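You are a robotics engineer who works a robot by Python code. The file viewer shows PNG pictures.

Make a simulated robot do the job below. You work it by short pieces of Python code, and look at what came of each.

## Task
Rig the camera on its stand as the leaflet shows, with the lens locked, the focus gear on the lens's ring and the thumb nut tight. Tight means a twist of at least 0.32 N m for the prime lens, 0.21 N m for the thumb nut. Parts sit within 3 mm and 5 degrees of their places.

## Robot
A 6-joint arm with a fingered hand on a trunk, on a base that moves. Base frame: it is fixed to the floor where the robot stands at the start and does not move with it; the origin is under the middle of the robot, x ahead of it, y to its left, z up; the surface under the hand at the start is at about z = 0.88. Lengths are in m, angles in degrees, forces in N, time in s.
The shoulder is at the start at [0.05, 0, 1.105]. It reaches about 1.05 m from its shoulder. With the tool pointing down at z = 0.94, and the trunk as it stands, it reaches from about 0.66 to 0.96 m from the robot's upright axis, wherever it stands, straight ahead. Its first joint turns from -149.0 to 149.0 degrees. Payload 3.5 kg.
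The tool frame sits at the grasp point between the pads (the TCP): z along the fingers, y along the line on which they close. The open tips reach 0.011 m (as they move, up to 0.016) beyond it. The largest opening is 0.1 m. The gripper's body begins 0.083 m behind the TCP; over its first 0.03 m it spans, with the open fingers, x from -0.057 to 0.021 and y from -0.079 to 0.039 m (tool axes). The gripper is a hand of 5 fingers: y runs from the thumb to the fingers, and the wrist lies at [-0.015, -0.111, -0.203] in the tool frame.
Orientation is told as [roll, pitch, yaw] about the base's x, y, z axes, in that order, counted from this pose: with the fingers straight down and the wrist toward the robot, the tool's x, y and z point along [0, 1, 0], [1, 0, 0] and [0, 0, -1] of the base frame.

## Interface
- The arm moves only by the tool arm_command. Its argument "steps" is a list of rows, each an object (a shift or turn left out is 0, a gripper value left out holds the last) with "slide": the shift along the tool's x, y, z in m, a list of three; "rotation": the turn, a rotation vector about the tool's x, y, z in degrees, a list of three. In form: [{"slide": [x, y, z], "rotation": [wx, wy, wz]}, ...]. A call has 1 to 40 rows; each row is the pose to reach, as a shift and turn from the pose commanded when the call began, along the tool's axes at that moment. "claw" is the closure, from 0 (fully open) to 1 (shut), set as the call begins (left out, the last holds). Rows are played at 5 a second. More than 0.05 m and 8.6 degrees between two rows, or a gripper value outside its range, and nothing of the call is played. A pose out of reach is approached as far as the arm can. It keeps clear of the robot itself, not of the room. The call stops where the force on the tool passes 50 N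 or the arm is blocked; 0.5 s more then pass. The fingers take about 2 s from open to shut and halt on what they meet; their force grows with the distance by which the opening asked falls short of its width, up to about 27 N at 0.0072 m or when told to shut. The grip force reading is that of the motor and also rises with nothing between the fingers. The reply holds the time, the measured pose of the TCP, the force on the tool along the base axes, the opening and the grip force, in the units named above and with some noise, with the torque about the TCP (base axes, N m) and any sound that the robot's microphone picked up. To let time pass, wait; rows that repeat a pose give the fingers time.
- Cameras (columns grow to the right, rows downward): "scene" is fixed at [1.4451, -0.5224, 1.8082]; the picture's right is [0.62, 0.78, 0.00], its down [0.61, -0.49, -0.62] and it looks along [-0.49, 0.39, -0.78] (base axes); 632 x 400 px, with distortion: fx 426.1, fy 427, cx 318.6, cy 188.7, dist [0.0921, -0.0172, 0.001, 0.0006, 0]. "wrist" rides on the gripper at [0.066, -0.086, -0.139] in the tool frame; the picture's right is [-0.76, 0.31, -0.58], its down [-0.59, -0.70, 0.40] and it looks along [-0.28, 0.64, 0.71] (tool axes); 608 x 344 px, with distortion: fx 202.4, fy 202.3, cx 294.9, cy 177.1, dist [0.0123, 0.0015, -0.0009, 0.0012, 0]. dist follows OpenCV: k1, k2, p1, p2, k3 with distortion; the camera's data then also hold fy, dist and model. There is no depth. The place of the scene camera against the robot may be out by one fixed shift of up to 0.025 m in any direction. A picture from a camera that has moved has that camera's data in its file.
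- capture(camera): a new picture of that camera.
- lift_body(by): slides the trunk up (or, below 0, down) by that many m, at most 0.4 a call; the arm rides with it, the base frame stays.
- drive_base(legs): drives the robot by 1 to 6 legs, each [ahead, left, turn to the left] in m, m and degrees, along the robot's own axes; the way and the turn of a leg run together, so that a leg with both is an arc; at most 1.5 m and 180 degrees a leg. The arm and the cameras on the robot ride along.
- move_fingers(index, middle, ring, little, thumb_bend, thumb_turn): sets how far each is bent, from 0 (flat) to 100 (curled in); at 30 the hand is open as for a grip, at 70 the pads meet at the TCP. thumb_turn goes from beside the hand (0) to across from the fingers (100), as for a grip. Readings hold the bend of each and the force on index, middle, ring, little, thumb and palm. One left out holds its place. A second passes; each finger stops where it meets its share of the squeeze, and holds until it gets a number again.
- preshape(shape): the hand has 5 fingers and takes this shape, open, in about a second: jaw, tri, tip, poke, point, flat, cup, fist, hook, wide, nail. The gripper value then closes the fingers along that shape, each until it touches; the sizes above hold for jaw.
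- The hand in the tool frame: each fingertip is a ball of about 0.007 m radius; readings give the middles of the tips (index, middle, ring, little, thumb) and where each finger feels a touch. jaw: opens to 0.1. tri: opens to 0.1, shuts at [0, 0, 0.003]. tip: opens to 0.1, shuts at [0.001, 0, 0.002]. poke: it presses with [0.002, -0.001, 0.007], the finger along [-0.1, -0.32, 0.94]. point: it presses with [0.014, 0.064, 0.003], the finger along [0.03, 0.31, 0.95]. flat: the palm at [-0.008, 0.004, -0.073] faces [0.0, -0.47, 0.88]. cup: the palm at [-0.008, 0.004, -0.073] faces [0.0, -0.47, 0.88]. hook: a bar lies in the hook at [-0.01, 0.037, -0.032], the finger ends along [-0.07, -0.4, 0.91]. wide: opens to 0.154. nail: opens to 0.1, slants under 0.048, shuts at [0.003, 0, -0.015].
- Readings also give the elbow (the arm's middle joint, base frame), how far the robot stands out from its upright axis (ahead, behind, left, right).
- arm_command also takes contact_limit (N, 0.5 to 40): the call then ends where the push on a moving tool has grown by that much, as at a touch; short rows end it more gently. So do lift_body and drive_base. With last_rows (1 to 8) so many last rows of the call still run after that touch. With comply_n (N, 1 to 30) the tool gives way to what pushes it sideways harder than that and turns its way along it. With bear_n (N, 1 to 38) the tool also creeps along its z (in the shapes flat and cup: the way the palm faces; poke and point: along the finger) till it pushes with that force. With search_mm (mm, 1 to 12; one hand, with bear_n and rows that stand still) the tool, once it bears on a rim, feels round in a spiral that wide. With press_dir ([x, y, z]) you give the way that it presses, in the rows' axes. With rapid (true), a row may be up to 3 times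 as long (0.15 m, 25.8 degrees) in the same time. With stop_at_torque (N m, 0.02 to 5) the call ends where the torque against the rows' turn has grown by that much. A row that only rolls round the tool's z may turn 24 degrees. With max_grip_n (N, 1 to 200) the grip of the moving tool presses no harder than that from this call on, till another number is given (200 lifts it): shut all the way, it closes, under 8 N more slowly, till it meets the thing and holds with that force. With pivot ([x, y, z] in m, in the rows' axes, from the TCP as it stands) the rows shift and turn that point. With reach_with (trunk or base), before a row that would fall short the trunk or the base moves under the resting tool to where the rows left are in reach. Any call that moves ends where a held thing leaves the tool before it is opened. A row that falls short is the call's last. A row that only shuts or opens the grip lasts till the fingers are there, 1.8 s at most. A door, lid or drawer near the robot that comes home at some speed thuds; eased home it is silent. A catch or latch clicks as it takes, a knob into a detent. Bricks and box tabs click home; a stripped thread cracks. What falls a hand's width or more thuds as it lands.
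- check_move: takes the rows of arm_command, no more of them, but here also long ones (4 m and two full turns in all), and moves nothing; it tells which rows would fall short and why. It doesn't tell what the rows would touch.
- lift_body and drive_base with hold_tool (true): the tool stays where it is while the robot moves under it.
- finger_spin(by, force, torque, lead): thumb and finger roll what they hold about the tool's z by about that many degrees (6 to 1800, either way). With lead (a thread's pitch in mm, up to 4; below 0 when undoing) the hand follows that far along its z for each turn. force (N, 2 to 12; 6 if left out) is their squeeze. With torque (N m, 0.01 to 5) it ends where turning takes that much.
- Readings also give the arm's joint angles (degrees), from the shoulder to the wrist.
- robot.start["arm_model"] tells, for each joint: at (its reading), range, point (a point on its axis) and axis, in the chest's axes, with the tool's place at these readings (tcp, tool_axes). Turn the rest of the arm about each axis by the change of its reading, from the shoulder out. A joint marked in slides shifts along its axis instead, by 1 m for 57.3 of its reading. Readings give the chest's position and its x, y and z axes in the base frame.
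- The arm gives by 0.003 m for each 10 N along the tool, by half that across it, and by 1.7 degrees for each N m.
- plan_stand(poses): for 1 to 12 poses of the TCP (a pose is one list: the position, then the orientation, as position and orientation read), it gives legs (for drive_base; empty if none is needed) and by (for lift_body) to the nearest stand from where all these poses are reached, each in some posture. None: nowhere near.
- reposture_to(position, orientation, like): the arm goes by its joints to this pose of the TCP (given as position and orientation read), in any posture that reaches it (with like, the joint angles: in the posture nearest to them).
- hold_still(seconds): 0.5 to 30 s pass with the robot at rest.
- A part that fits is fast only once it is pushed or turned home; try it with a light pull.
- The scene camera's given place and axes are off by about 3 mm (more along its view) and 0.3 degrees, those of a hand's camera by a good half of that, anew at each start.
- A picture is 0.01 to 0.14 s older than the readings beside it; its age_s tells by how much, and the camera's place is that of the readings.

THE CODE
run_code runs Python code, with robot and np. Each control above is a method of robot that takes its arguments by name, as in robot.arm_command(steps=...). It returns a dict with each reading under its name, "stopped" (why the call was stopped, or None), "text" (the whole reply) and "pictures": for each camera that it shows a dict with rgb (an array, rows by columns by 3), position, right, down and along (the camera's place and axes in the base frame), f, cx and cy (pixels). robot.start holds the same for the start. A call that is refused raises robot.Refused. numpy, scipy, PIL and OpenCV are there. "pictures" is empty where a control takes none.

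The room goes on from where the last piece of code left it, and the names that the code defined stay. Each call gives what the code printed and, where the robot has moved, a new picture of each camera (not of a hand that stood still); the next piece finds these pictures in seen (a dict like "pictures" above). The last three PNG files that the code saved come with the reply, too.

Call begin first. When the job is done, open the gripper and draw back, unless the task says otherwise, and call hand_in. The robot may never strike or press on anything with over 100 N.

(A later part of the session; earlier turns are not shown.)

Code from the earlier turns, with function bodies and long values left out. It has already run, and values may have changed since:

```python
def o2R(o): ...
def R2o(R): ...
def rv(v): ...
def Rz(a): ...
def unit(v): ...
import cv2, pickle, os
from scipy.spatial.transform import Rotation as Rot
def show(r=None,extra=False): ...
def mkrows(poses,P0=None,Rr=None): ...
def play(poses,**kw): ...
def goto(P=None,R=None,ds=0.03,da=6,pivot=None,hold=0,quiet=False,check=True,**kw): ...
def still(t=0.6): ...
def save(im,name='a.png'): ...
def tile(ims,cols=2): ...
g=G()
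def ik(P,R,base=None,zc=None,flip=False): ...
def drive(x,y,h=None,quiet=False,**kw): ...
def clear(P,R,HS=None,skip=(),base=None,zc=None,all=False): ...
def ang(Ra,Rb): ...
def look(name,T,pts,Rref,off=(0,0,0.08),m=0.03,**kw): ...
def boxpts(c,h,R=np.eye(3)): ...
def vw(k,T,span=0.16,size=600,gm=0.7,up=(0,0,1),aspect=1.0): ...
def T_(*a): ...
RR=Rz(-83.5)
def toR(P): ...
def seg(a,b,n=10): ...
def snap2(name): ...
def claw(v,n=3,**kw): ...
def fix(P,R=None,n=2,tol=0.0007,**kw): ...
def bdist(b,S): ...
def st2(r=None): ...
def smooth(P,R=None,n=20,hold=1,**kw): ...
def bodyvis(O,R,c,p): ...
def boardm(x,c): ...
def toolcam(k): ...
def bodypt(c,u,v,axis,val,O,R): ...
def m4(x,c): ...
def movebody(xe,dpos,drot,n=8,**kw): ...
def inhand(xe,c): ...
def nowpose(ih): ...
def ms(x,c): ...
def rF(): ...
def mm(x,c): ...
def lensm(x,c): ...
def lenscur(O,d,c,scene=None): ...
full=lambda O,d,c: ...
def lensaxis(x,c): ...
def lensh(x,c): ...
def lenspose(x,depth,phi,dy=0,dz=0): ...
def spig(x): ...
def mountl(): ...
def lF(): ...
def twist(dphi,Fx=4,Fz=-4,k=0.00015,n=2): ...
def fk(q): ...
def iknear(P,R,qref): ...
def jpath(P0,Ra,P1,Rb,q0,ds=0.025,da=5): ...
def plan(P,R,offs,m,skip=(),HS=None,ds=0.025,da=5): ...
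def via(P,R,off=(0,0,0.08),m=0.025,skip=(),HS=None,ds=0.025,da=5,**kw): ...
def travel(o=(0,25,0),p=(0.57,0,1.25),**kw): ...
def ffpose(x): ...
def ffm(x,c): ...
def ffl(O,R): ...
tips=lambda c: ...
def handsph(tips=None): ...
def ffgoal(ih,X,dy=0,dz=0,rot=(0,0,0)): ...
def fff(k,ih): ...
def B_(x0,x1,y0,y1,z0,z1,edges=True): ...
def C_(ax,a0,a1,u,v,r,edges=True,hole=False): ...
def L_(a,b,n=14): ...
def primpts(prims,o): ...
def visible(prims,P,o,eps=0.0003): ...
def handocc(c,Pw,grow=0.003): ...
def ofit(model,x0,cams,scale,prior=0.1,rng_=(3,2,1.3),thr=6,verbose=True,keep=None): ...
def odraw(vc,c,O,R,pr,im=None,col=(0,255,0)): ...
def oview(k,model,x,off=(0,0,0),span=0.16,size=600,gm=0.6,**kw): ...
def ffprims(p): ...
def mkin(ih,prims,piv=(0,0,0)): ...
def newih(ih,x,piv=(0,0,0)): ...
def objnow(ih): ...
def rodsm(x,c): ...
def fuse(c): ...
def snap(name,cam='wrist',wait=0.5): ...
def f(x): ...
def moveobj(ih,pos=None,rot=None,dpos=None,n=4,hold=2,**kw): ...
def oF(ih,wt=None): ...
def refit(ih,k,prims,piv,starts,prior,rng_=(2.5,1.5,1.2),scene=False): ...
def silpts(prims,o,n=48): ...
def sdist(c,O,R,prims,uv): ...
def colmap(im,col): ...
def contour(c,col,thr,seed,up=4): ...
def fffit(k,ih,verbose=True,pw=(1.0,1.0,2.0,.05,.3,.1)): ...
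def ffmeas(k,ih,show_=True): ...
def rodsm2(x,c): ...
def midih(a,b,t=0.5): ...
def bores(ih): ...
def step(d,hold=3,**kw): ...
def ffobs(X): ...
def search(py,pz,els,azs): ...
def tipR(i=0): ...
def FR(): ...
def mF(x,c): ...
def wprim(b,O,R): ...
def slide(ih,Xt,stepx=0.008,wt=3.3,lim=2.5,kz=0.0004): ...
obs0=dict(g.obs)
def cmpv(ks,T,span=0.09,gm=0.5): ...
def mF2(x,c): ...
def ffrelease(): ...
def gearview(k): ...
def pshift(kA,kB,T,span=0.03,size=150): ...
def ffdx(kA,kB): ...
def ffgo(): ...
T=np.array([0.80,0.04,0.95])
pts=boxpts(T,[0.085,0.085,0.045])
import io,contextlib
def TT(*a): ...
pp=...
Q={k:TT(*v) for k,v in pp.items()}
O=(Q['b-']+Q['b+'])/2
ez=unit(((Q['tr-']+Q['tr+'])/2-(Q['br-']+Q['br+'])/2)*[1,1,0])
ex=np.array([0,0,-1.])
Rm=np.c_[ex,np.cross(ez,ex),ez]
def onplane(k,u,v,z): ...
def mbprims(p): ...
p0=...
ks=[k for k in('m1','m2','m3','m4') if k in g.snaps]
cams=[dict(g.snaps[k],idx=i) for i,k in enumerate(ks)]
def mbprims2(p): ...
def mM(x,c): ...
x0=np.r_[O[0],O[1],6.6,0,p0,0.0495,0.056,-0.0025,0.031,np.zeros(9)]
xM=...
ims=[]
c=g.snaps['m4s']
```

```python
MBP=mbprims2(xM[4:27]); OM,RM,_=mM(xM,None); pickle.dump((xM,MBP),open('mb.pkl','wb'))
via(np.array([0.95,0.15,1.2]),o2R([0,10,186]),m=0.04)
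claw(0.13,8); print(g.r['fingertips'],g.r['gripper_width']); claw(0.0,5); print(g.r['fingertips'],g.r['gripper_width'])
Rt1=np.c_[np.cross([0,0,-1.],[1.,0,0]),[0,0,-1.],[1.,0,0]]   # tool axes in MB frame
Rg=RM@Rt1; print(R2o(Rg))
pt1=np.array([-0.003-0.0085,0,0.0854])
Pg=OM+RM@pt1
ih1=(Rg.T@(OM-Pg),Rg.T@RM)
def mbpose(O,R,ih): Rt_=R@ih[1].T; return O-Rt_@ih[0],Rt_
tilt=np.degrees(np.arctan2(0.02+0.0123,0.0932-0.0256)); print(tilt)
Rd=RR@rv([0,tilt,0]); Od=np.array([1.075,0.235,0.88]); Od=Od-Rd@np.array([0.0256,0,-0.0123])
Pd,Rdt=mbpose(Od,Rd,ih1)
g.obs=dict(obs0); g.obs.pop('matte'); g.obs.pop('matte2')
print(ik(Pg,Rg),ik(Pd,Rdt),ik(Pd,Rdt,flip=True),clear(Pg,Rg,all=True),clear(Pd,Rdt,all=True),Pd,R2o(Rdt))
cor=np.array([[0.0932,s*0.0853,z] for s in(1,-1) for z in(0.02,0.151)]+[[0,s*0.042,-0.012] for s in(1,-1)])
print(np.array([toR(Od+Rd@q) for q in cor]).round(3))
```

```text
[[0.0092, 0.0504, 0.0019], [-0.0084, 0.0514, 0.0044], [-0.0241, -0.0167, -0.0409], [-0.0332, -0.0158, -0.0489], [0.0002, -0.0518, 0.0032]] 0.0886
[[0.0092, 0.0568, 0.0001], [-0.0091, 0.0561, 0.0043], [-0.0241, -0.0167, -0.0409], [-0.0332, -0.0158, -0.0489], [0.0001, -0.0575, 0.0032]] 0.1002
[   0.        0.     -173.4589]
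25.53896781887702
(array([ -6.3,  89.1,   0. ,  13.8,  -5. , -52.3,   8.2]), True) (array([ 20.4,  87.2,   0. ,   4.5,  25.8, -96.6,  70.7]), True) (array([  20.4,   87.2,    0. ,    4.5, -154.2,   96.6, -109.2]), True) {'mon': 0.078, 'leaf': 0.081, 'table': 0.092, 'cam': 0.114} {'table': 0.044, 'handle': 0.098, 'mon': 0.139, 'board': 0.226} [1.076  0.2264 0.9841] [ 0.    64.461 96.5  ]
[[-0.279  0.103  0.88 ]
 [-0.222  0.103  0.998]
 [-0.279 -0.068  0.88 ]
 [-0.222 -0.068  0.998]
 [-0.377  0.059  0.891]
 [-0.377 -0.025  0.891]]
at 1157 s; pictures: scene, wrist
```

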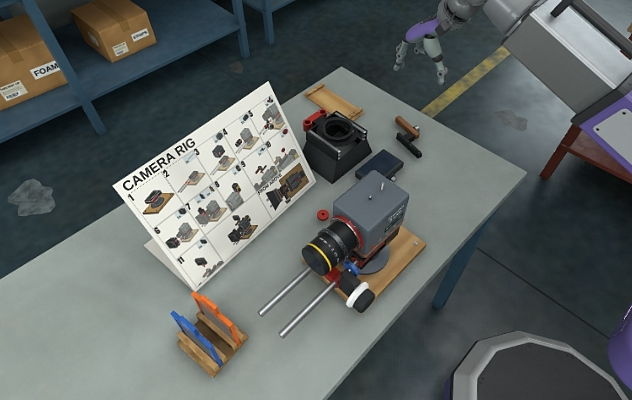

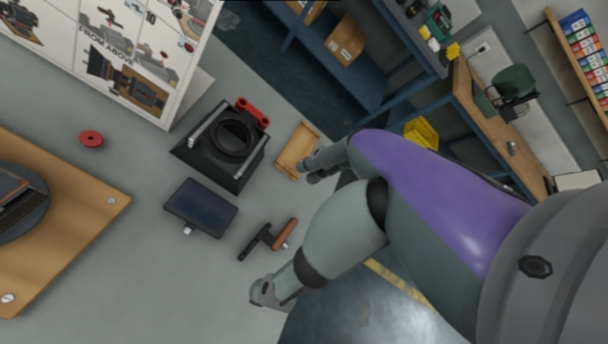

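```python
Rt1b=Rt1@rv([0,-7,0]); Rg=RM@Rt1b; pt1=np.array([-0.010,0,0.0854])-Rt1b@[0,0,0.003]; Pg=OM+RM@pt1
g.obs=dict(obs0)
via(Pg+[0,0,0.035],Rg,m=0.01); claw(0.03,3); fix(Pg+[0,0,0.035],Rg); snap2('m5')
def mM2(x,c): return np.array([x[0],x[1],OM[2]+x[3]]),Rz(x[2])@np.array([[0,0,1],[0,1,0],[-1,0,0.]]),MBP
x2=ofit(mM2,[xM[0],xM[1],xM[2],0],[g.snaps['m5']],[.001,.001,.5,.001],prior=np.array([.1,.1,.3,.5]),rng_=(2.5,1.8,1.3),thr=4)
O,R,_=mM2(x2,None); print([(R.T@(g.P+g.R@np.array(t)-O)).round(4) for t in g.r['fingertips']])
save(oview('m5',mM2,x2,(0,0,0.07),0.24,800,0.5))
```

```text
fit [ 0.7224  0.0315  6.7135 -0.0003] n [318] med 0.26
[array([-0.0465, -0.0105,  0.0306]), array([-0.0447,  0.0087,  0.0286]), array([-0.0914,  0.017 ,  0.1016]), array([-0.1007,  0.0254,  0.0993]), array([-0.0452, -0.0009,  0.1403])]
at 1162 s; pictures: scene, wrist, a.png
```

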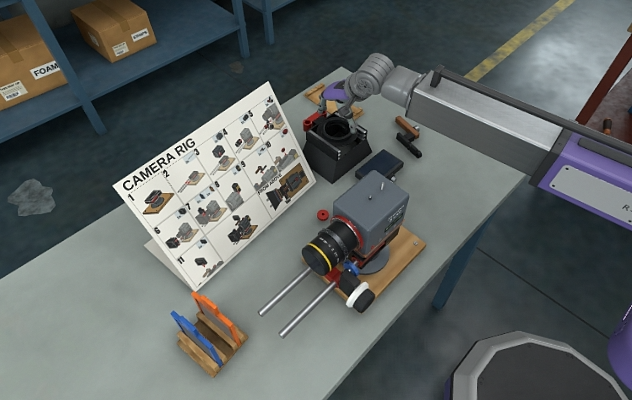

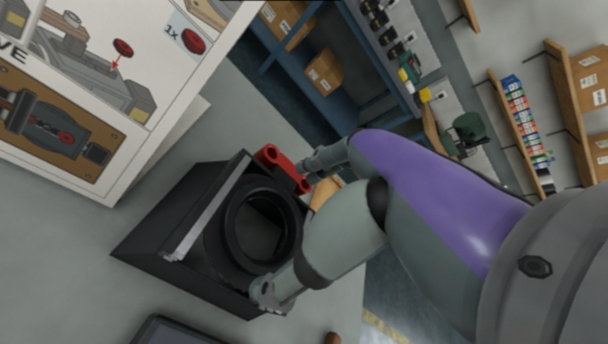

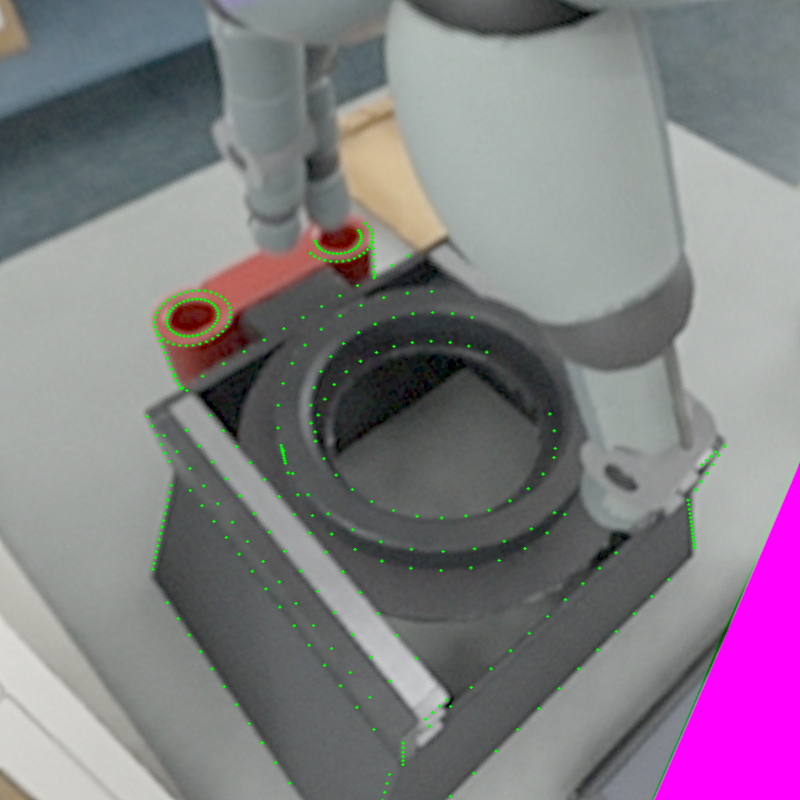

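```python
OM,RM,_=mM2(x2,None); OM[2]=0.9732; Pg=OM+RM@pt1
goto(Pg+[0,0,0.008],Rg,ds=0.01,quiet=True); fix(Pg+[0,0,0.008],Rg)
r=goto(g.cP-[0,0,0.012],ds=0.0015,contact_limit=1.5,hold=1); st2(); print([(RM.T@(g.P+g.R@np.array(t)-OM)).round(4) for t in g.r['fingertips']])
claw(1.0,8,max_grip_n=16); st2(); snap('m6'); print([None if t is None else (RM.T@(g.P+g.R@np.array(t)-OM)).round(4) for t in g.r['touch']],g.r['gripper_width'])
print([(RM.T@(g.P+g.R@np.array(t)-OM)).round(4) for t in g.r['fingertips']])
save(oview('m6',mM2,x2,(0,0,0.07),0.24,800,0.5))
```

```text
t 1166.3 P [0.8071, 0.0414, 0.9873] o [-6.8, -0.1, -173.4] F [0.6, 0.4, 0.5] T [0.01, -0.04, 0.03] w 0.0961 gf 0.1 stop: stopped in row 8: the force on the tool changed by as much as was asked; the commanded pose now lies on the row's line, as far along as the tool got
   > touch: [-, -, -, -, [0.0007, -0.055, 0.009]]
   > joints allow a turn about the tool's z of: [70.0, -70.0]
   > stopped in row 8: the force on the tool changed by as much as was asked; the commanded pose now lies on the row's line, as far along as the tool got
1166.3 [0.8071 0.0414 0.9873] [0.6, 0.4, 0.5] [0.01, -0.04, 0.03] [0.0, 0.0, 0.0, 0.1, 0.9, 0.0] [None, None, None, None, 0.009]
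[array([-0.013 , -0.0094,  0.0313]), array([-0.0122,  0.0094,  0.0301]), array([-0.0574,  0.0184,  0.1026]), array([-0.0666,  0.0268,  0.1003]), array([-0.0109,  0.0002,  0.1422])]
1168.4 [0.805  0.0407 0.9868] [0.0, 0.02, 2.09] [0.0, 0.02, 0.01] [8.1, 8.3, 0.0, 0.0, 14.7, 0.0] [-0.0031, 0.0052, None, None, 0.0113]
[array([-0.0165, -0.0089,  0.0408]), array([-0.0094,  0.0087,  0.0412]), None, None, array([-0.0037,  0.0061,  0.1383])] 0.085
[array([-0.0113, -0.008 ,  0.0357]), array([-0.0107,  0.0091,  0.0361]), array([-0.0699,  0.0164,  0.1035]), array([-0.0802,  0.0249,  0.1009]), array([-0.0112,  0.0002,  0.1344])]
at 1169 s; pictures: scene, wrist, a.png
```

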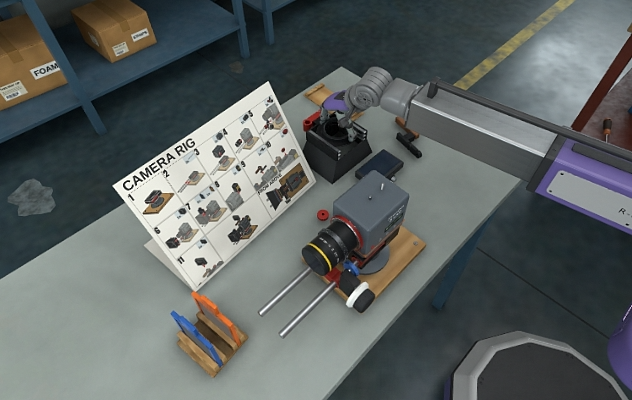

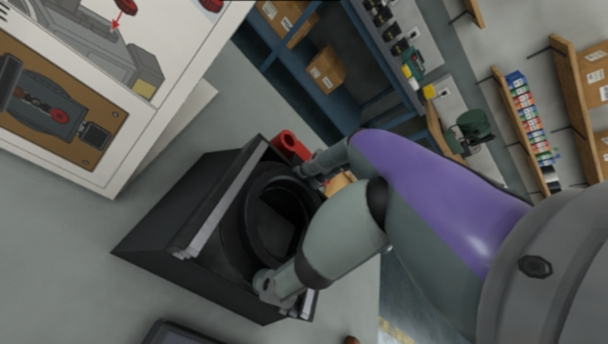

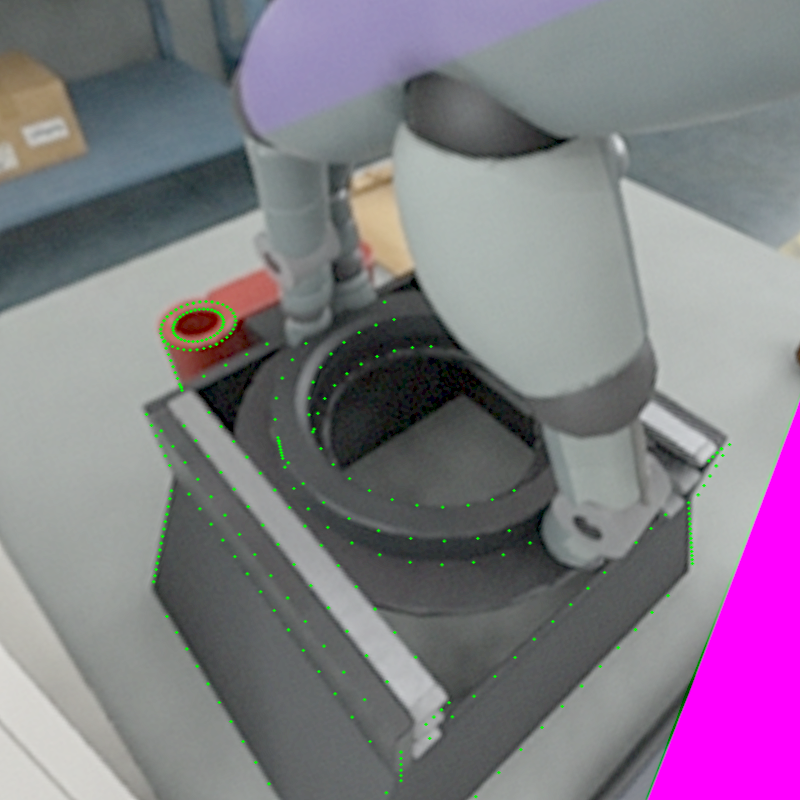

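```python
ih1=(g.R.T@(OM-g.P),g.R.T@RM)
for i in range(4):
    smooth(g.cP+[0,0,0.002],n=2,hold=2); st2()
snap('m7'); pvM=np.array([-0.01,0,0.085])
ih1,x,m=refit(ih1,'m7',MBP,pvM,[0]*6,[.3,.3,.3,.3,.3,.3],rng_=(2.5,1.8,1.3))
print((g.P+g.R@ih1[0]),[None if t is None else (ih1[1].T@(np.array(t)-ih1[0])).round(4) for t in g.r['touch']])
```

```text
1169.7 [0.8047 0.0407 0.9869] [0.13, 0.41, -1.6] [-0.03, 0.07, -0.03] [7.6, 7.3, 0.0, 0.0, 15.5, 0.1] [-0.0026, 0.0036, None, None, 0.0116]
1170.6 [0.8062 0.0427 0.9905] [0.46, 0.12, -3.13] [-0.02, -0.11, 0.01] [8.1, 6.7, 0.0, 0.0, 15.9, 0.0] [-0.003, 0.0038, None, None, 0.0042]
1171.5 [0.8067 0.0404 0.9924] [0.16, 0.21, -4.1] [0.03, -0.04, 0.0] [7.8, 7.1, 0.0, 0.0, 15.7, 0.0] [-0.0031, 0.0039, None, None, 0.0037]
1172.8 [0.8062 0.0417 0.9945] [-0.03, -0.08, -3.59] [0.01, -0.04, -0.01] [7.8, 7.1, 0.0, 0.0, 15.8, 0.0] [-0.0023, 0.004, None, None, 0.0039]
fit [ 0.0012  0.0004  0.0003 -0.0706  0.6577  1.1212  0.      0.    ] n [252] med 0.19
[0.7234 0.0332 0.9805] [array([-0.0159, -0.0089,  0.0422]), array([-0.011 ,  0.0088,  0.0422]), None, None, array([-0.0121,  0.0013,  0.128 ])]
at 1173 s; pictures: scene, wrist
```

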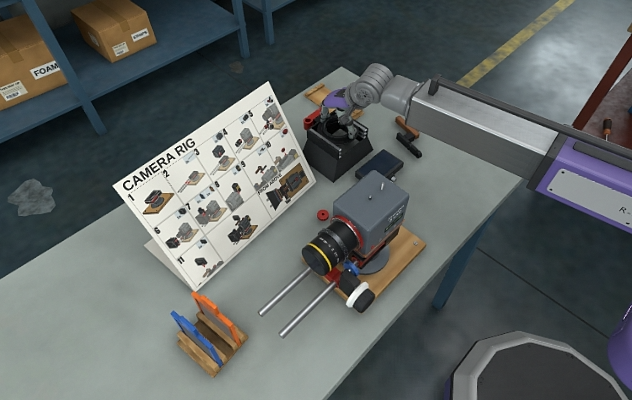

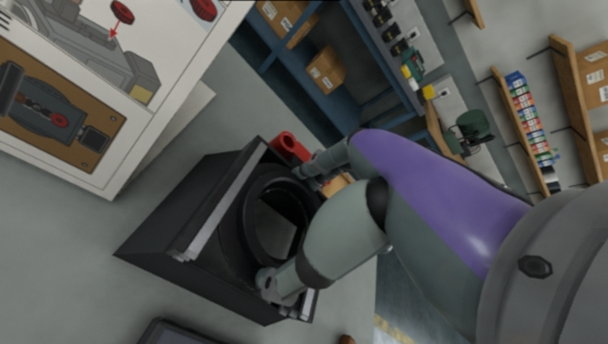

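```python
still(3.0); st2(); snap('m8'); ih1b,x,m=refit(ih1,'m8',MBP,pvM,[0]*6,[.3,.3,.3,.3,.3,.3],rng_=(2,1.5,1.2))
# corner cloud of the matte box for clearance tests
def mbcloud():
    pts=[]
    for a,b in [((0.0932,-0.0853,0.02),(0.0932,0.0853,0.02)),((0.0932,-0.0853,0.151),(0.0932,0.0853,0.151))]+[((0.0932,s*0.0853,0.02),(0.0932,s*0.0853,0.151)) for s in(1,-1)]+[((0.029,s*0.061,z0),(0.0932,s*0.0853,z1)) for s in(1,-1) for z0,z1 in((0.026,0.02),(0.1425,0.151))]+[((-0.003,s*0.061,0.026),(-0.003,s*0.061,0.1425)) for s in(1,-1)]+[((xx,-0.042,-0.0123),(xx,0.042,-0.0123)) for xx in(0,0.0256)]+[((0.06,-0.07,0.023),(0.06,0.07,0.023))]: pts.append(seg(a,b,12))
    return np.vstack(pts)
MBC=mbcloud()
def objclear(O,R,cl=None,skip=()):
    cl=MBC if cl is None else cl; S=np.c_[O+cl@R.T,np.zeros(len(cl))]
    d={k:round(float(bdist(b,S).min()),3) for k,b in g.obs.items() if k not in skip}; return dict(sorted(d.items(),key=lambda x:x[1])[:3])
obs0.pop('matte'); obs0.pop('matte2'); g.obs=dict(obs0)
for k in('mon','handle','rods','leaf','leafp'): print(k,boxpts(g.obs[k]['c'],g.obs[k]['h'],g.obs[k]['R'])[:,:2].round(3).tolist()[::2])
Cm=np.array([0.04,0,0.075])
O0=g.P+g.R@ih1[0]; R0_=g.R@ih1[1]; C0=O0+R0_@Cm
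path=[]
Cx=np.array([0.785,0.075,0])
for t in np.linspace(0,1,6)[1:]: path.append((C0+(Cx+[0,0,C0[2]+0.004]-C0)*t,R0_))
for t in np.linspace(0,1,16)[1:]: path.append((path[4][0],Rz(-90*t)@R0_))
Rb_=path[-1][1]; w=Rot.from_matrix(Rd@Rb_.T).as_rotvec(degrees=True)
for t in np.linspace(0,1,18)[1:]:
    R=rv(w*t)@Rb_; low=((MBC-Cm)@R.T)[:,2].min(); path.append((np.array([Cx[0],Cx[1],0.88+0.011-low]),R))
for i,(C,R) in enumerate(path):
    if i%3==0 or i==len(path)-1:
        O=C-R@Cm; P_,R_=mbpose(O,R,ih1); print(i,objclear(O,R),clear(P_,R_),ik(P_,R_))
```

```text
1176.3 [0.8062 0.0417 0.9944] [-0.15, 0.14, -3.47] [-0.01, -0.07, 0.02] [7.3, 7.4, 0.1, 0.0, 15.9, 0.0] [-0.0016, 0.004, None, None, 0.0045]
fit [-0.0002 -0.0003 -0.      0.469  -0.0517 -0.0033  0.      0.    ] n [239] med 0.15
mon [[0.902, 0.015], [0.889, 0.125], [0.991, 0.025], [0.978, 0.135]]
handle [[0.825, 0.212], [0.816, 0.292], [0.964, 0.228], [0.955, 0.308]]
rods [[0.535, 0.131], [0.526, 0.204], [0.734, 0.154], [0.725, 0.227]]
leaf [[0.931, -0.477], [0.778, -0.507], [0.846, -0.052], [0.693, -0.082]]
leafp [[0.741, -0.513], [0.659, -0.09], [0.931, -0.476], [0.849, -0.053]]
0 {'table': 0.005, 'leaf': 0.022, 'rods': 0.024} (0.0846320742663441, 'leaf') (array([ -7.5,  90. ,   0. ,  14. , -12.6, -54.3,   9.6]), True)
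3 {'rods': 0.004, 'table': 0.007, 'mon': 0.031} (0.09717135145622866, 'mon') (array([ -5.9,  90.2,   0. ,  14.2, -11.4, -54.2,   7.6]), True)
6 {'rods': 0.004, 'table': 0.008, 'mon': 0.024} (0.09941136806936882, 'mon') (array([ -7.2,  90.2,   0. ,  14.7, -20.1, -57.9,  23.1]), True)
9 {'mon': 0.001, 'table': 0.008, 'rods': 0.023} (0.0898605843871898, 'leaf') (array([ -9.6,  90.2,   0. ,  15.9, -30. , -66.6,  43.9]), True)
12 {'mon': -0.006, 'table': 0.008, 'leafp': 0.027} (0.05613577931765034, 'leaf') (array([-11.2,  90.2,   0. ,  17.7, -35.5, -77.3,  61.2]), True)
15 {'mon': -0.001, 'table': 0.008, 'rods': 0.038} (0.027099291242006003, 'leaf') (array([-11.9,  90.2,   0. ,  19.8, -37.5, -88.5,  76.4]), False)
18 {'table': 0.008, 'mon': 0.015, 'rods': 0.033} (0.022089487613803173, 'leaf') (array([-11.8,  90.2,   0. ,  21.9, -36.6, -99.4,  90.7]), False)
21 {'table': 0.011, 'mon': 0.023, 'rods': 0.036} (0.05555758387733568, 'leaf') (array([  -9.3,   91.7,    0. ,   22.2,  -28.5, -101.6,   93.7]), False)
24 {'table': 0.011, 'mon': 0.023, 'rods': 0.045} (0.0958659359978647, 'leaf') (array([  -5.6,   93. ,    0. ,   21.8,  -17.5, -100.1,   91.1]), False)
27 {'table': 0.011, 'mon': 0.023, 'rods': 0.034} (0.0913087900984976, 'rods') (array([ -1.9,  93.3,   0. ,  21.5,  -6.4, -98.9,  88.3]), False)
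30 {'table': 0.011, 'rods': 0.022, 'mon': 0.023} (0.08163891259150102, 'rods') (array([  1.9,  92.7,   0. ,  21.5,   4.8, -98. ,  85.3]), False)
33 {'table': 0.011, 'rods': 0.021, 'mon': 0.023} (0.0696552460787577, 'rods') (array([  5.4,  91.2,   0. ,  21.5,  16. , -97.6,  82.2]), False)
36 {'rods': 0.01, 'table': 0.011, 'mon': 0.024} (0.05512356283149019, 'rods') (array([  8.5,  88.8,   0. ,  21.8,  27. , -97.5,  79. ]), False)
at 1177 s; pictures: scene, wrist
```

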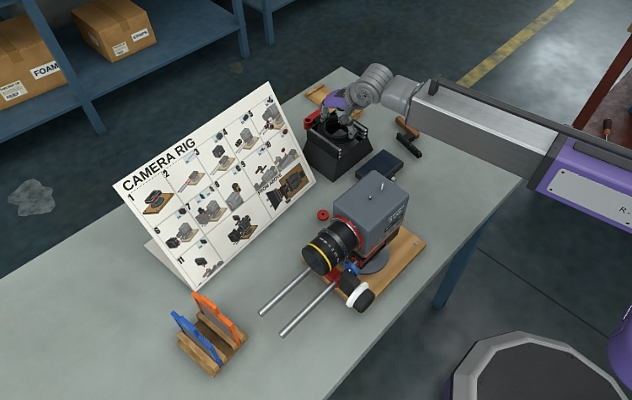

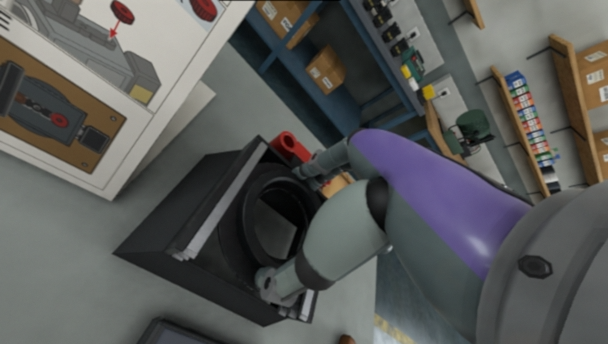

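```python
ih1=ih1b
O0=g.P+g.R@ih1[0]; R0_=g.R@ih1[1]; C0=O0+R0_@Cm
ease=lambda n:(0.5-0.5*np.cos(np.pi*np.arange(1,n+1)/n))
Cx=np.array([1.075,0.20,0]); path=[]
C1=C0+[0,0.008,0.036]; C2=np.array([Cx[0],Cx[1],C1[2]])
for t in ease(5): path.append((C0+(C1-C0)*t,R0_))
for t in ease(24): path.append((C1+(C2-C1)*t,Rz(-90*t**1.6)@R0_))
for t in ease(4): path.append((C2-[0,0,0.03*t],Rz(-90)@R0_))
poses=[mbpose(C-R@Cm,R,ih1) for C,R in path]
for i,(C,R) in enumerate(path):
    if i%3==0 or i==len(path)-1: print(i,objclear(C-R@Cm,R),clear(*poses[i]),ik(*poses[i]))
print(max(ang(a[1],b[1]) for a,b in zip(poses,poses[1:])),robot.check_move(steps=mkrows(poses))['text'][:200])
```

```text
0 {'table': 0.008, 'leaf': 0.016, 'leafp': 0.018} (0.07925265507245205, 'leaf') (array([ -8. ,  90.2,   0. ,  14. , -12.9, -54.6,  10.1]), True)
3 {'leaf': 0.024, 'mon': 0.029, 'rods': 0.032} (0.08865095782559193, 'leaf') (array([ -7.5,  92.5,   0. ,  13.9, -12.2, -56.8,   8.9]), True)
6 {'leaf': 0.026, 'mon': 0.027, 'rods': 0.033} (0.0924364090037914, 'leaf') (array([ -7.3,  92.8,   0. ,  13.6, -12.2, -57.1,   8.8]), True)
9 {'mon': 0.019, 'leaf': 0.037, 'table': 0.04} (0.10907360656139108, 'leaf') (array([ -7.2,  92.9,   0. ,  12.2, -13.5, -57.6,  11.2]), True)
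12 {'mon': 0.019, 'table': 0.04, 'handle': 0.042} (0.08855298922325416, 'cam') (array([ -7.5,  93.1,   0. ,   9.9, -18.4, -59.9,  19.8]), True)
15 {'mon': 0.019, 'handle': 0.024, 'board': 0.037} (0.07438184839547443, 'cam') (array([ -8.5,  93.3,   0. ,   7.5, -26.3, -65.9,  35.3]), True)
18 {'mon': 0.018, 'handle': 0.023, 'table': 0.04} (0.07588847534312348, 'cam') (array([ -9.8,  93.5,   0. ,   5.8, -33.7, -76.3,  53.9]), True)
21 {'mon': 0.018, 'handle': 0.032, 'table': 0.04} (0.09418087783931639, 'cam') (array([-10.3,  93.6,   0. ,   5. , -37.2, -88.7,  71.1]), True)
24 {'mon': 0.02, 'handle': 0.021, 'table': 0.04} (0.1202670370404379, 'cam') (array([ -9.6,  93.6,   0. ,   4.7, -37.4, -98.7,  84.1]), True)
27 {'mon': 0.026, 'handle': 0.029, 'table': 0.04} (0.1259234129779641, 'cam') (array([  -8.9,   93.6,    0. ,    4.7,  -36.7, -103.5,   90.7]), True)
30 {'mon': 0.019, 'handle': 0.023, 'table': 0.025} (0.11592700381202492, 'cam') (array([  -8.8,   92.1,    0. ,    4.6,  -36.4, -102.6,   92.1]), True)
32 {'table': 0.01, 'mon': 0.019, 'handle': 0.023} (0.10624418574667371, 'cam') (array([  -8.8,   90.5,    0. ,    4.6,  -36.2, -101.4,   93. ]), True)
6.952089593147291 every row is in reach
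fingertips at the last pose, as now bent (base frame): [[1.061, 0.236, 0.996], [1.079, 0.237, 0.997], [1.093, 0.173, 1.058], [1.1, 0.176, 1.067], [1.081, 0.141, 0.997]]
at 1177 s; pictures: scene, wrist
```

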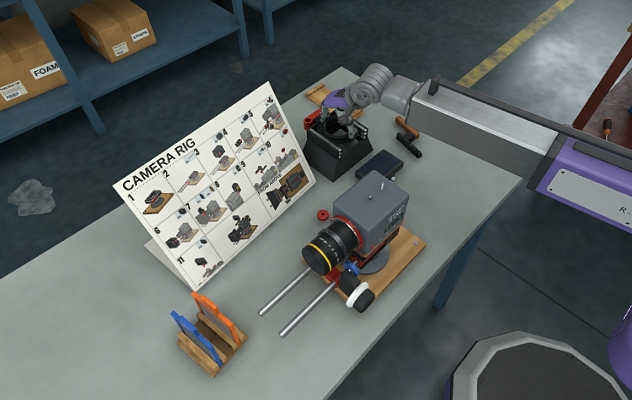

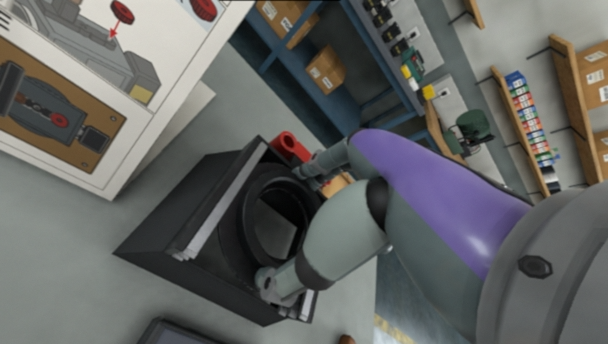

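```python
r=play(poses+[poses[-1]]*2); show(); st2(); snap2('m9')
ih1b,x,m=refit(ih1,'m9',MBP,pvM,[0]*6,[.3,.3,.3,.3,.3,.3],rng_=(2.5,1.8,1.2))
print([None if t is None else (ih1b[1].T@(np.array(t)-ih1b[0])).round(4) for t in g.r['touch']])
```

```text
t 1183.8 P [1.0748, 0.1913, 1.0006] o [-6.7, 0.2, 96.3] F [-0.14, -0.06, -3.9] T [-0.04, 0.02, 0.01] w 0.0762 gf 15.9 stop: None
   > touch: [[0.0091, 0.0405, -0.0024], [-0.0078, 0.041, 0.0037], -, -, [-0.0003, -0.0439, 0.0031]]
   > joints allow a turn about the tool's z of: [20.0, -40.0]
1183.8 [1.0748 0.1913 1.0006] [-0.14, -0.06, -3.9] [-0.04, 0.02, 0.01] [5.3, 8.7, 0.1, 0.1, 14.7, 0.0] [-0.0024, 0.0037, None, None, 0.0031]
fit [-0.0005 -0.0006 -0.0002 -0.1921  0.0989 -0.7982  0.      0.    ] n [246] med 0.24
[array([-0.0152, -0.0084,  0.0423]), array([-0.0106,  0.009 ,  0.0426]), None, None, array([-0.0129,  0.0004,  0.1273])]
at 1184 s; pictures: scene, wrist
```

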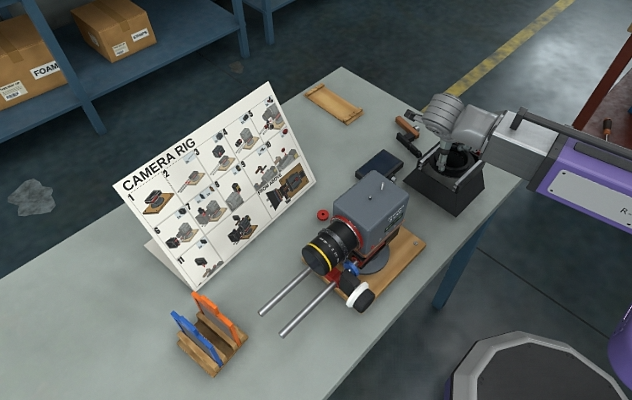

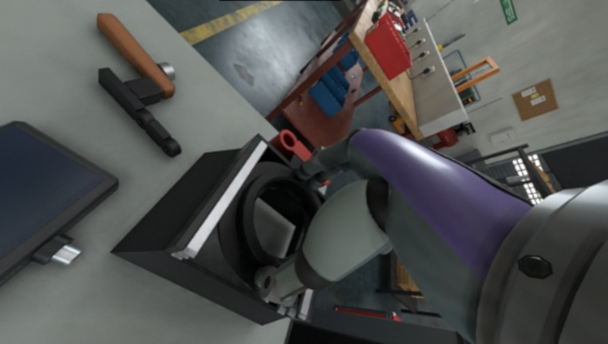

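```python
ih1=ih1b
r=goto(g.cP-[0,0,0.016],ds=0.0015,contact_limit=3.5,hold=1); st2()
claw(0.06,4); st2(); snap('m10')
O=g.P+g.R@ih1[0]; R=g.R@ih1[1]; yaw0=np.degrees(np.arctan2(R[1,2],R[0,2])); print(O,yaw0)
x2=ofit(mM2,[O[0],O[1],yaw0,0],[g.snaps['m10']],[.001,.001,.5,.001],prior=np.array([.1,.1,.3,.5]),rng_=(2.5,1.8,1.3),thr=4)
OM,RM,_=mM2(x2,None); print([(RM.T@(g.P+g.R@np.array(t)-OM)).round(4) for t in g.r['fingertips']])
```

```text
t 1186.8 P [1.0748, 0.1893, 0.9895] o [-6.7, 0.2, 96.3] F [-0.2, -0.3, -3.1] T [-0.08, -0.02, -0.02] w 0.0763 gf 16.0 stop: stopped in row 10: the force on the tool changed by as much as was asked; the commanded pose now lies on the row's line, as far along as the tool got
   > touch: [[0.0098, 0.042, -0.0018], [-0.0098, 0.0412, 0.0035], -, -, [0.0008, -0.0447, 0.0029]]
   > joints allow a turn about the tool's z of: [20.0, -40.0]
   > stopped in row 10: the force on the tool changed by as much as was asked; the commanded pose now lies on the row's line, as far along as the tool got
1186.8 [1.0748 0.1893 0.9895] [-0.2, -0.3, -3.1] [-0.08, -0.02, -0.02] [5.4, 8.2, 0.1, 0.0, 14.4, 0.0] [-0.0018, 0.0035, None, None, 0.0029]
1189.2 [1.0744 0.1905 0.9885] [-0.04, 0.05, -0.59] [0.03, -0.01, -0.01] [0.1, 0.1, 0.0, 0.0, 0.0, 0.1] []
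[1.0656 0.273  0.9756] -83.55354655926719
fit [  1.0667   0.2735 -84.2268   0.0005] n [245] med 0.23
[array([-0.0138, -0.0085,  0.0305]), array([-0.0113,  0.0093,  0.0298]), array([-0.0585,  0.0187,  0.0995]), array([-0.0684,  0.0273,  0.1005]), array([-0.0119,  0.0014,  0.139 ])]
at 1190 s; pictures: scene, wrist
```

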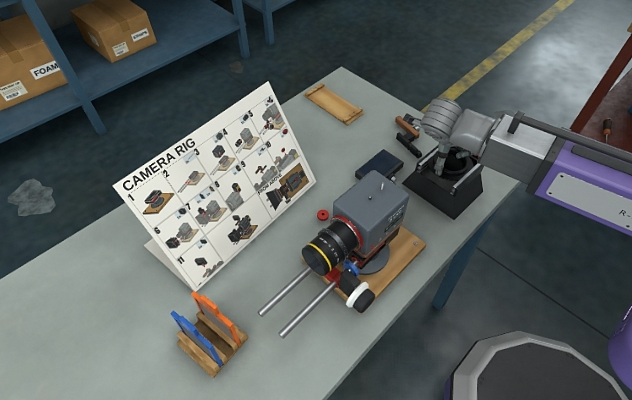

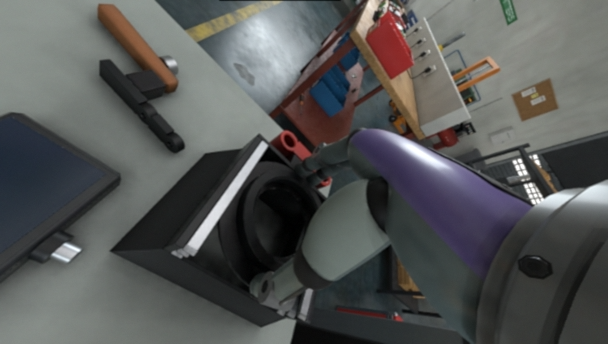

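```python
r=goto(g.cP-[0,0,0.006],ds=0.001,contact_limit=2.0,hold=1,quiet=True); st2()
claw(1.0,6,max_grip_n=16); st2(); snap('m11')
x2=ofit(mM2,x2,[g.snaps['m11']],[.001,.001,.5,.001],prior=np.array([.1,.1,.3,.8]),rng_=(2.5,1.8,1.3),thr=4); OM,RM,_=mM2(x2,None)
ih1=(g.R.T@(OM-g.P),g.R.T@RM); print([None if t is None else (ih1[1].T@(np.array(t)-ih1[0])).round(4) for t in g.r['touch']])
lip=np.array([0.0932,0,0.02]); Lp=OM+RM@lip; w=Rot.from_matrix(Rd@RM.T).as_rotvec(degrees=True); poses=[]
dC=g.cP-g.P
for t in ease(3): poses.append(mbpose(OM+[0,0,0.004*t],RM,ih1))
for t in ease(30):
    R=rv(w*t*0.97)@RM; O=Lp+[0,-0.04*t,0.004]-R@lip; poses.append(mbpose(O,R,ih1))
for i in range(0,len(poses),6): print(i,clear(*poses[i]),ik(*poses[i]))
print(objclear(O,R),robot.check_move(steps=mkrows(poses))['text'][:100],dC)
```

```text
t 1190.8 P [1.0754, 0.1904, 0.9864] o [-6.7, 0.0, 96.3] F [0.4, 0.6, 1.3] T [0.03, -0.01, 0.0] w 0.0964 gf 0.1 stop: stopped in row 3: the force on the tool changed by as much as was asked; the commanded pose now lies on the row's line, as far along as the tool got
   > touch: [-, [-0.0042, 0.0591, 0.0108], -, -, [0.0009, -0.0548, 0.0096]]
   > joints allow a turn about the tool's z of: [20.0, -40.0]
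   > stopped in row 3: the force on the tool changed by as much as was asked; the commanded pose now lies on the row's line, as far along as the tool got
1190.8 [1.0754 0.1904 0.9864] [0.4, 0.6, 1.3] [0.03, -0.01, 0.0] [0.0, 0.7, 0.0, 0.0, 0.6, 0.1] [None, 0.0108, None, None, 0.0096]
1192.5 [1.0751 0.1903 0.9884] [-0.1, 0.4, 1.5] [-0.14, 0.03, 0.02] [2.2, 3.2, 0.0, 0.0, 5.5, 0.0] [-0.0032, 0.0041, None, None, 0.0109]
fit [  1.0673   0.2733 -84.3475   0.0008] n [249] med 0.28
[array([-0.016 , -0.0098,  0.0421]), array([-0.011 ,  0.0094,  0.0423]), None, None, array([-0.0042,  0.0004,  0.1375])]
0 (0.09809045593950774, 'table') (array([  -8.8,   89.5,    0. ,    4.5,  -35.7, -100.4,   93.9]), True)
6 (0.10167946928868768, 'table') (array([  -7.5,   90.6,    0. ,    4.4,  -33.3, -100.2,   92.3]), True)
12 (0.10128165393941027, 'table') (array([ -0.5,  93.4,   0. ,   4.2, -21.3, -98.8,  85.6]), True)
18 (0.09129727493182463, 'table') (array([ 10.2,  94.2,   0. ,   4.7,  -3.2, -98.8,  75.7]), True)
24 (0.07279599341773504, 'table') (array([  19.4,   91.4,    0. ,    6. ,   13. , -101. ,   67.3]), True)
30 (0.059525033018075914, 'table') (array([  23.6,   88.7,    0. ,    7. ,   21.2, -103. ,   63.4]), True)
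{'table': 0.005, 'handle': 0.027, 'mon': 0.054} every row is in reach
fingertips at the last pose, as now bent (base frame): [[1.05, 0.297, 0.948],  [-0.0004 -0.0001 -0.0026]
at 1193 s; pictures: scene, wrist
```

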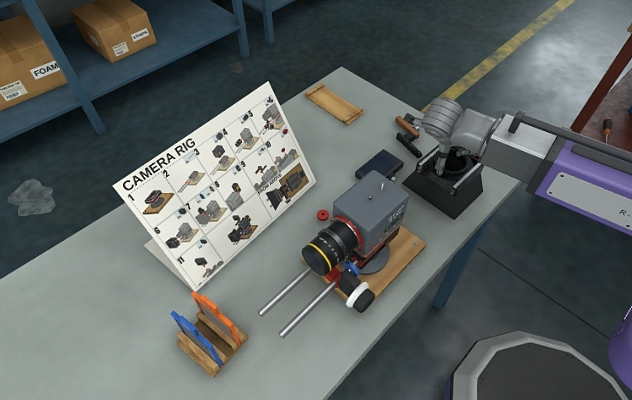

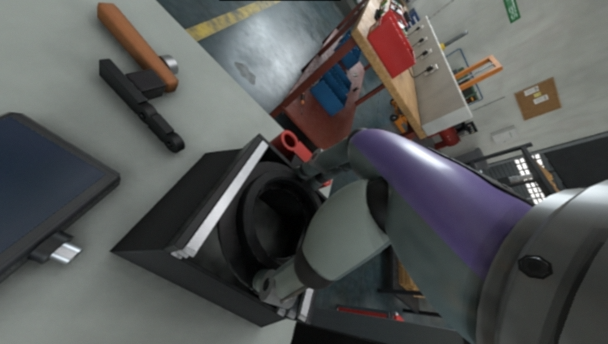

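```python
claw(1.0,3,max_grip_n=16); st2()
assert g.r['finger forces'][4]>13
play(poses[:18]+[poses[17]]); st2(); print(g.r['touch'])
snap('m12'); ih1b,x,m=refit(ih1,'m12',MBP,pvM,[0]*6,[.3,.3,.3,.2,.2,.2],rng_=(2.5,1.8,1.2))
if np.abs(x[3:6]).max()<4:
    play(poses[18:]+[poses[-1]]); st2(); print(g.r['touch'])
    snap2('m13'); ih1b,x,m=refit(ih1b,'m13',MBP,pvM,[0]*6,[.3,.3,.3,.2,.2,.2],rng_=(2.5,1.8,1.2))
O=g.P+g.R@ih1b[0]; R=g.R@ih1b[1]; print([(O+R@np.array(q))[2].round(4) for q in([0.0932,.085,0.02],[0.0932,-.085,0.02],[0.0256,0.03,-0.0123],[0.0256,-0.03,-0.0123])])
```

```text
1193.7 [1.0751 0.1902 0.9884] [-0.06, 0.4, 2.68] [-0.18, -0.05, -0.01] [2.2, 3.0, 0.1, 0.0, 5.4, 0.0] [-0.0027, 0.0041, None, None, 0.0093]
Traceback (most recent call last):
  File "code196", line 2, in <module>
    assert g.r['finger forces'][4]>13
           ^^^^^^^^^^^^^^^^^^^^^^^^^^
AssertionError
at 1194 s; pictures: scene, wrist
```

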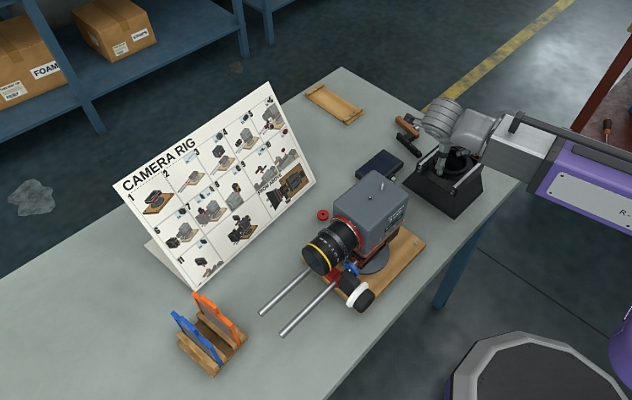

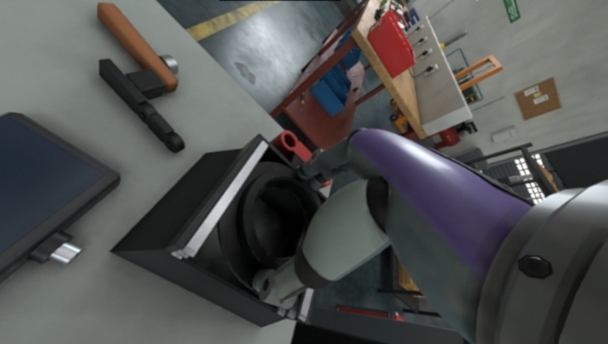

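```python
print(g.r['text'])
claw(0.03,4); st2(); step([0,0,0.0007]); st2()
claw(1.0,8,max_grip_n=16); st2(); print(g.r['finger_force'],g.r['gripper_width'],g.r['fingertips'])
```

```text
t: 1193.7
position: [1.0751, 0.1902, 0.9884]
orientation: [-6.6, 0.4, 96.2]
contact_force: [-1.1, 0.6, 3.2]
mean force: [-0.06, 0.4, 2.68]
torque: [-0.18, -0.05, -0.01]
gripper_width: 0.0854
finger_force: 6.4
shape: tri
bend: [37.0, 39.0, 98.0, 100.0, 34.0, 98.0]
finger forces: [2.2, 3.0, 0.1, 0.0, 5.4, 0.0]
fingertips: [[0.009, 0.0483, 0.0025], [-0.009, 0.0464, 0.0039], [-0.0235, -0.0193, -0.0488], [-0.0323, -0.0173, -0.0572], [0.0004, -0.051, 0.0031]]
touch: [[0.0088, 0.0403, -0.0027], [-0.0095, 0.0404, 0.0041], -, -, [0.0008, -0.055, 0.0093]]
joint angles: [-9.3, 89.4, 0.0, 4.5, -35.6, -100.4, 94.2]
elbow: [1.1745, 0.1106, 1.195]
joints allow a turn about the tool's z of: [20.0, -40.0]
trunk travel left (down, up): [-0.694, 0.016]
robot x, y, heading: [1.666, 0.2368, -173.2]
stands out: [0.695, 0.347, 0.31, 0.31]
chest position: [1.6664, 0.2393, 1.1989]
chest axes: [[-0.9934, -0.1147, -0.0005], [0.1147, -0.9934, -0.0008], [-0.0004, -0.0008, 1.0]]
1195.6 [1.0735 0.191  0.9875] [-0.05, -0.66, 1.3] [-0.01, -0.04, -0.02] [0.0, 0.9, 0.0, 0.0, 0.1, 0.1] [None, 0.0103, None, None, None]
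1196.9 [1.0735 0.191  0.9877] [0.12, -0.01, 0.01] [0.0, 0.02, -0.01] [0.0, 0.1, 0.1, 0.0, 0.0, 0.0] []
1199.2 [1.0758 0.1902 0.988 ] [-0.17, -0.06, 1.4] [-0.26, -0.01, 0.05] [2.6, 5.4, 0.0, 0.0, 10.5, 0.0] [-0.0028, 0.0038, None, None, 0.0064]
11.5 0.0835 [[0.0101, 0.0499, 0.002], [-0.009, 0.0483, 0.0049], [-0.0231, -0.0192, -0.0501], [-0.0324, -0.0169, -0.0571], [-0.0002, -0.0464, 0.0027]]
at 1199 s; pictures: scene, wrist
```

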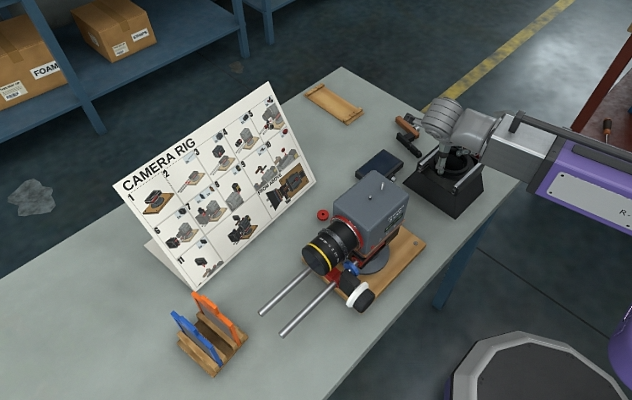

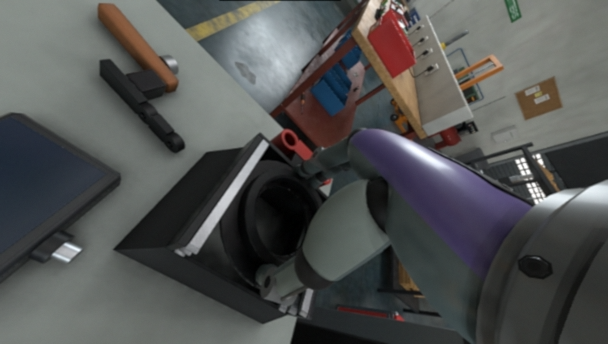

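```python
smooth(g.cP+[0,0,0.004],n=3,hold=2); st2()
claw(1.0,5,max_grip_n=17); st2(); print(g.r['finger_force'],g.r['gripper_width'],g.r['fingertips'])
snap('m12'); ih1b,x,m=refit(ih1,'m12',MBP,pvM,[0]*6,[.2,.2,.2,.2,.2,.2],rng_=(3,2,1.2))
print([None if t is None else (ih1b[1].T@(np.array(t)-ih1b[0])).round(4) for t in g.r['touch']])
print([(ih1b[1].T@(np.array(t)-ih1b[0])).round(4) for t in g.r['fingertips']])
save(oview('m12',m,x,(0,0,0.07),0.24,800,0.5))
```

```text
1200.3 [1.0746 0.1883 0.9917] [-0.09, -0.04, -3.7] [-0.05, 0.02, 0.04] [6.9, 9.2, 0.0, 0.0, 16.5, 0.0] [-0.0016, 0.0033, None, None, 0.0033]
1201.4 [1.0744 0.1882 0.9919] [0.34, 0.01, -3.29] [-0.06, 0.02, 0.02] [6.9, 8.9, 0.0, 0.0, 16.2, 0.1] [-0.0017, 0.0036, None, None, 0.0027]
17.2 0.08 [[0.0095, 0.0491, 0.0017], [-0.0089, 0.0464, 0.0037], [-0.0233, -0.0193, -0.0548], [-0.0322, -0.0172, -0.0618], [-0.0002, -0.0464, 0.0027]]
fit [ 0.0002  0.0002 -0.0018 -0.1762  0.2195  1.4716  0.      0.    ] n [235] med 0.24
[array([-0.0151, -0.0089,  0.042 ]), array([-0.0108,  0.0091,  0.0418]), None, None, array([-0.0124,  0.    ,  0.1279])]
[array([-0.0115, -0.0095,  0.0359]), array([-0.0112,  0.009 ,  0.0385]), array([-0.0715,  0.0186,  0.1035]), array([-0.0792,  0.0268,  0.1012]), array([-0.0124,  0.001 ,  0.1313])]
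at 1202 s; pictures: scene, wrist, a.png
```

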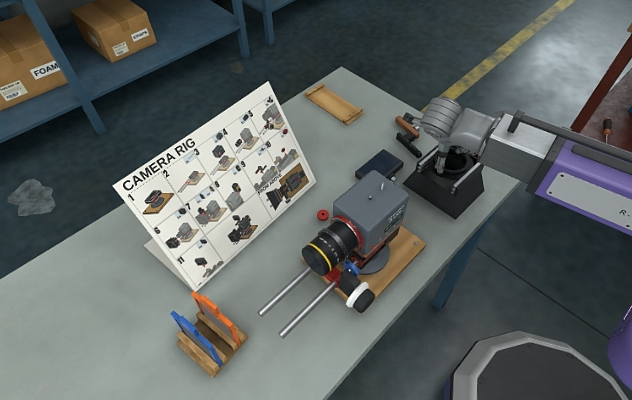

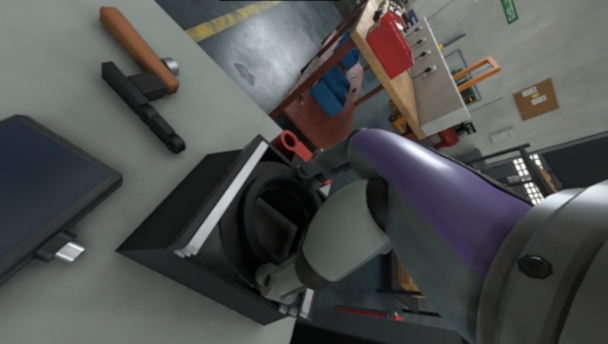

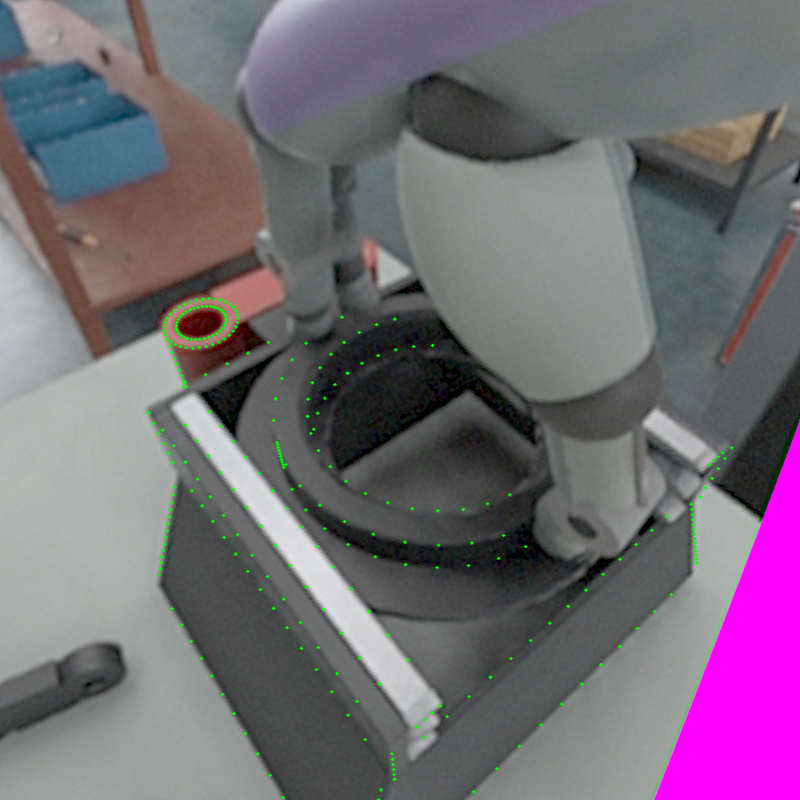

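```python
ih1=ih1b; OM=g.P+g.R@ih1[0]; RM=g.R@ih1[1]
Lp=OM+RM@lip; w=Rot.from_matrix(Rd@RM.T).as_rotvec(degrees=True); poses=[]; print(Lp,g.cP-g.P)
for t in ease(26):
    R=rv(w*t*0.98)@RM; O=np.array([Lp[0],Lp[1]-0.03*t,0.883])-R@lip; poses.append(mbpose(O,R,ih1))
play(poses[:13]+[poses[12]]); st2(); print(g.r['touch'])
snap('m12'); ih1b,x,m=refit(ih1,'m12',MBP,pvM,[0]*6,[.3,.3,.3,.2,.2,.2],rng_=(2.5,1.8,1.2))
if np.abs(x[3:6]).max()<4:
    play(poses[13:]+[poses[-1]]); st2(); print(g.r['touch'])
    snap2('m13'); ih1b,x,m=refit(ih1b,'m13',MBP,pvM,[0]*6,[.3,.3,.3,.2,.2,.2],rng_=(2.5,1.8,1.2))
O=g.P+g.R@ih1b[0]; R=g.R@ih1b[1]; print([(O+R@np.array(q))[2].round(4) for q in([0.0932,.085,0.02],[0.0932,-.085,0.02],[0.0256,0.03,-0.0123],[0.0256,-0.03,-0.0123])])
```

```text
[1.0703 0.2548 0.8848] [ 0.0008  0.0014 -0.0009]
1204.9 [1.0677 0.2407 1.0124] [0.0, -0.4, -3.6] [-0.01, -0.01, 0.0] [7.0, 10.4, 0.0, 0.1, 15.7, 0.0] [-0.0007, 0.0038, None, None, 0.0028]
[[0.009, 0.0424, -0.0007], [-0.009, 0.0423, 0.0038], None, None, [-0.0015, -0.0423, 0.0028]]
fit [ 0.0011  0.0006 -0.0006 -0.6544 -0.0275  1.5876  0.      0.    ] n [243] med 0.23
1209.0 [1.0604 0.2909 0.991 ] [-0.7, -0.7, -2.2] [0.09, 0.06, -0.01] [7.7, 10.9, 0.0, 0.1, 15.8, 0.0] [-0.0011, 0.0045, None, None, 0.0032]
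[[0.0096, 0.0436, -0.0011], [-0.0081, 0.0428, 0.0045], None, None, [0.0009, -0.0417, 0.0032]]
fit [-0.     -0.0002 -0.0002  0.6355  0.2458  0.5086  0.      0.    ] n [240] med 0.2
[np.float64(0.8845), np.float64(0.8807), np.float64(0.8853), np.float64(0.884)]
at 1210 s; pictures: scene, wrist
```

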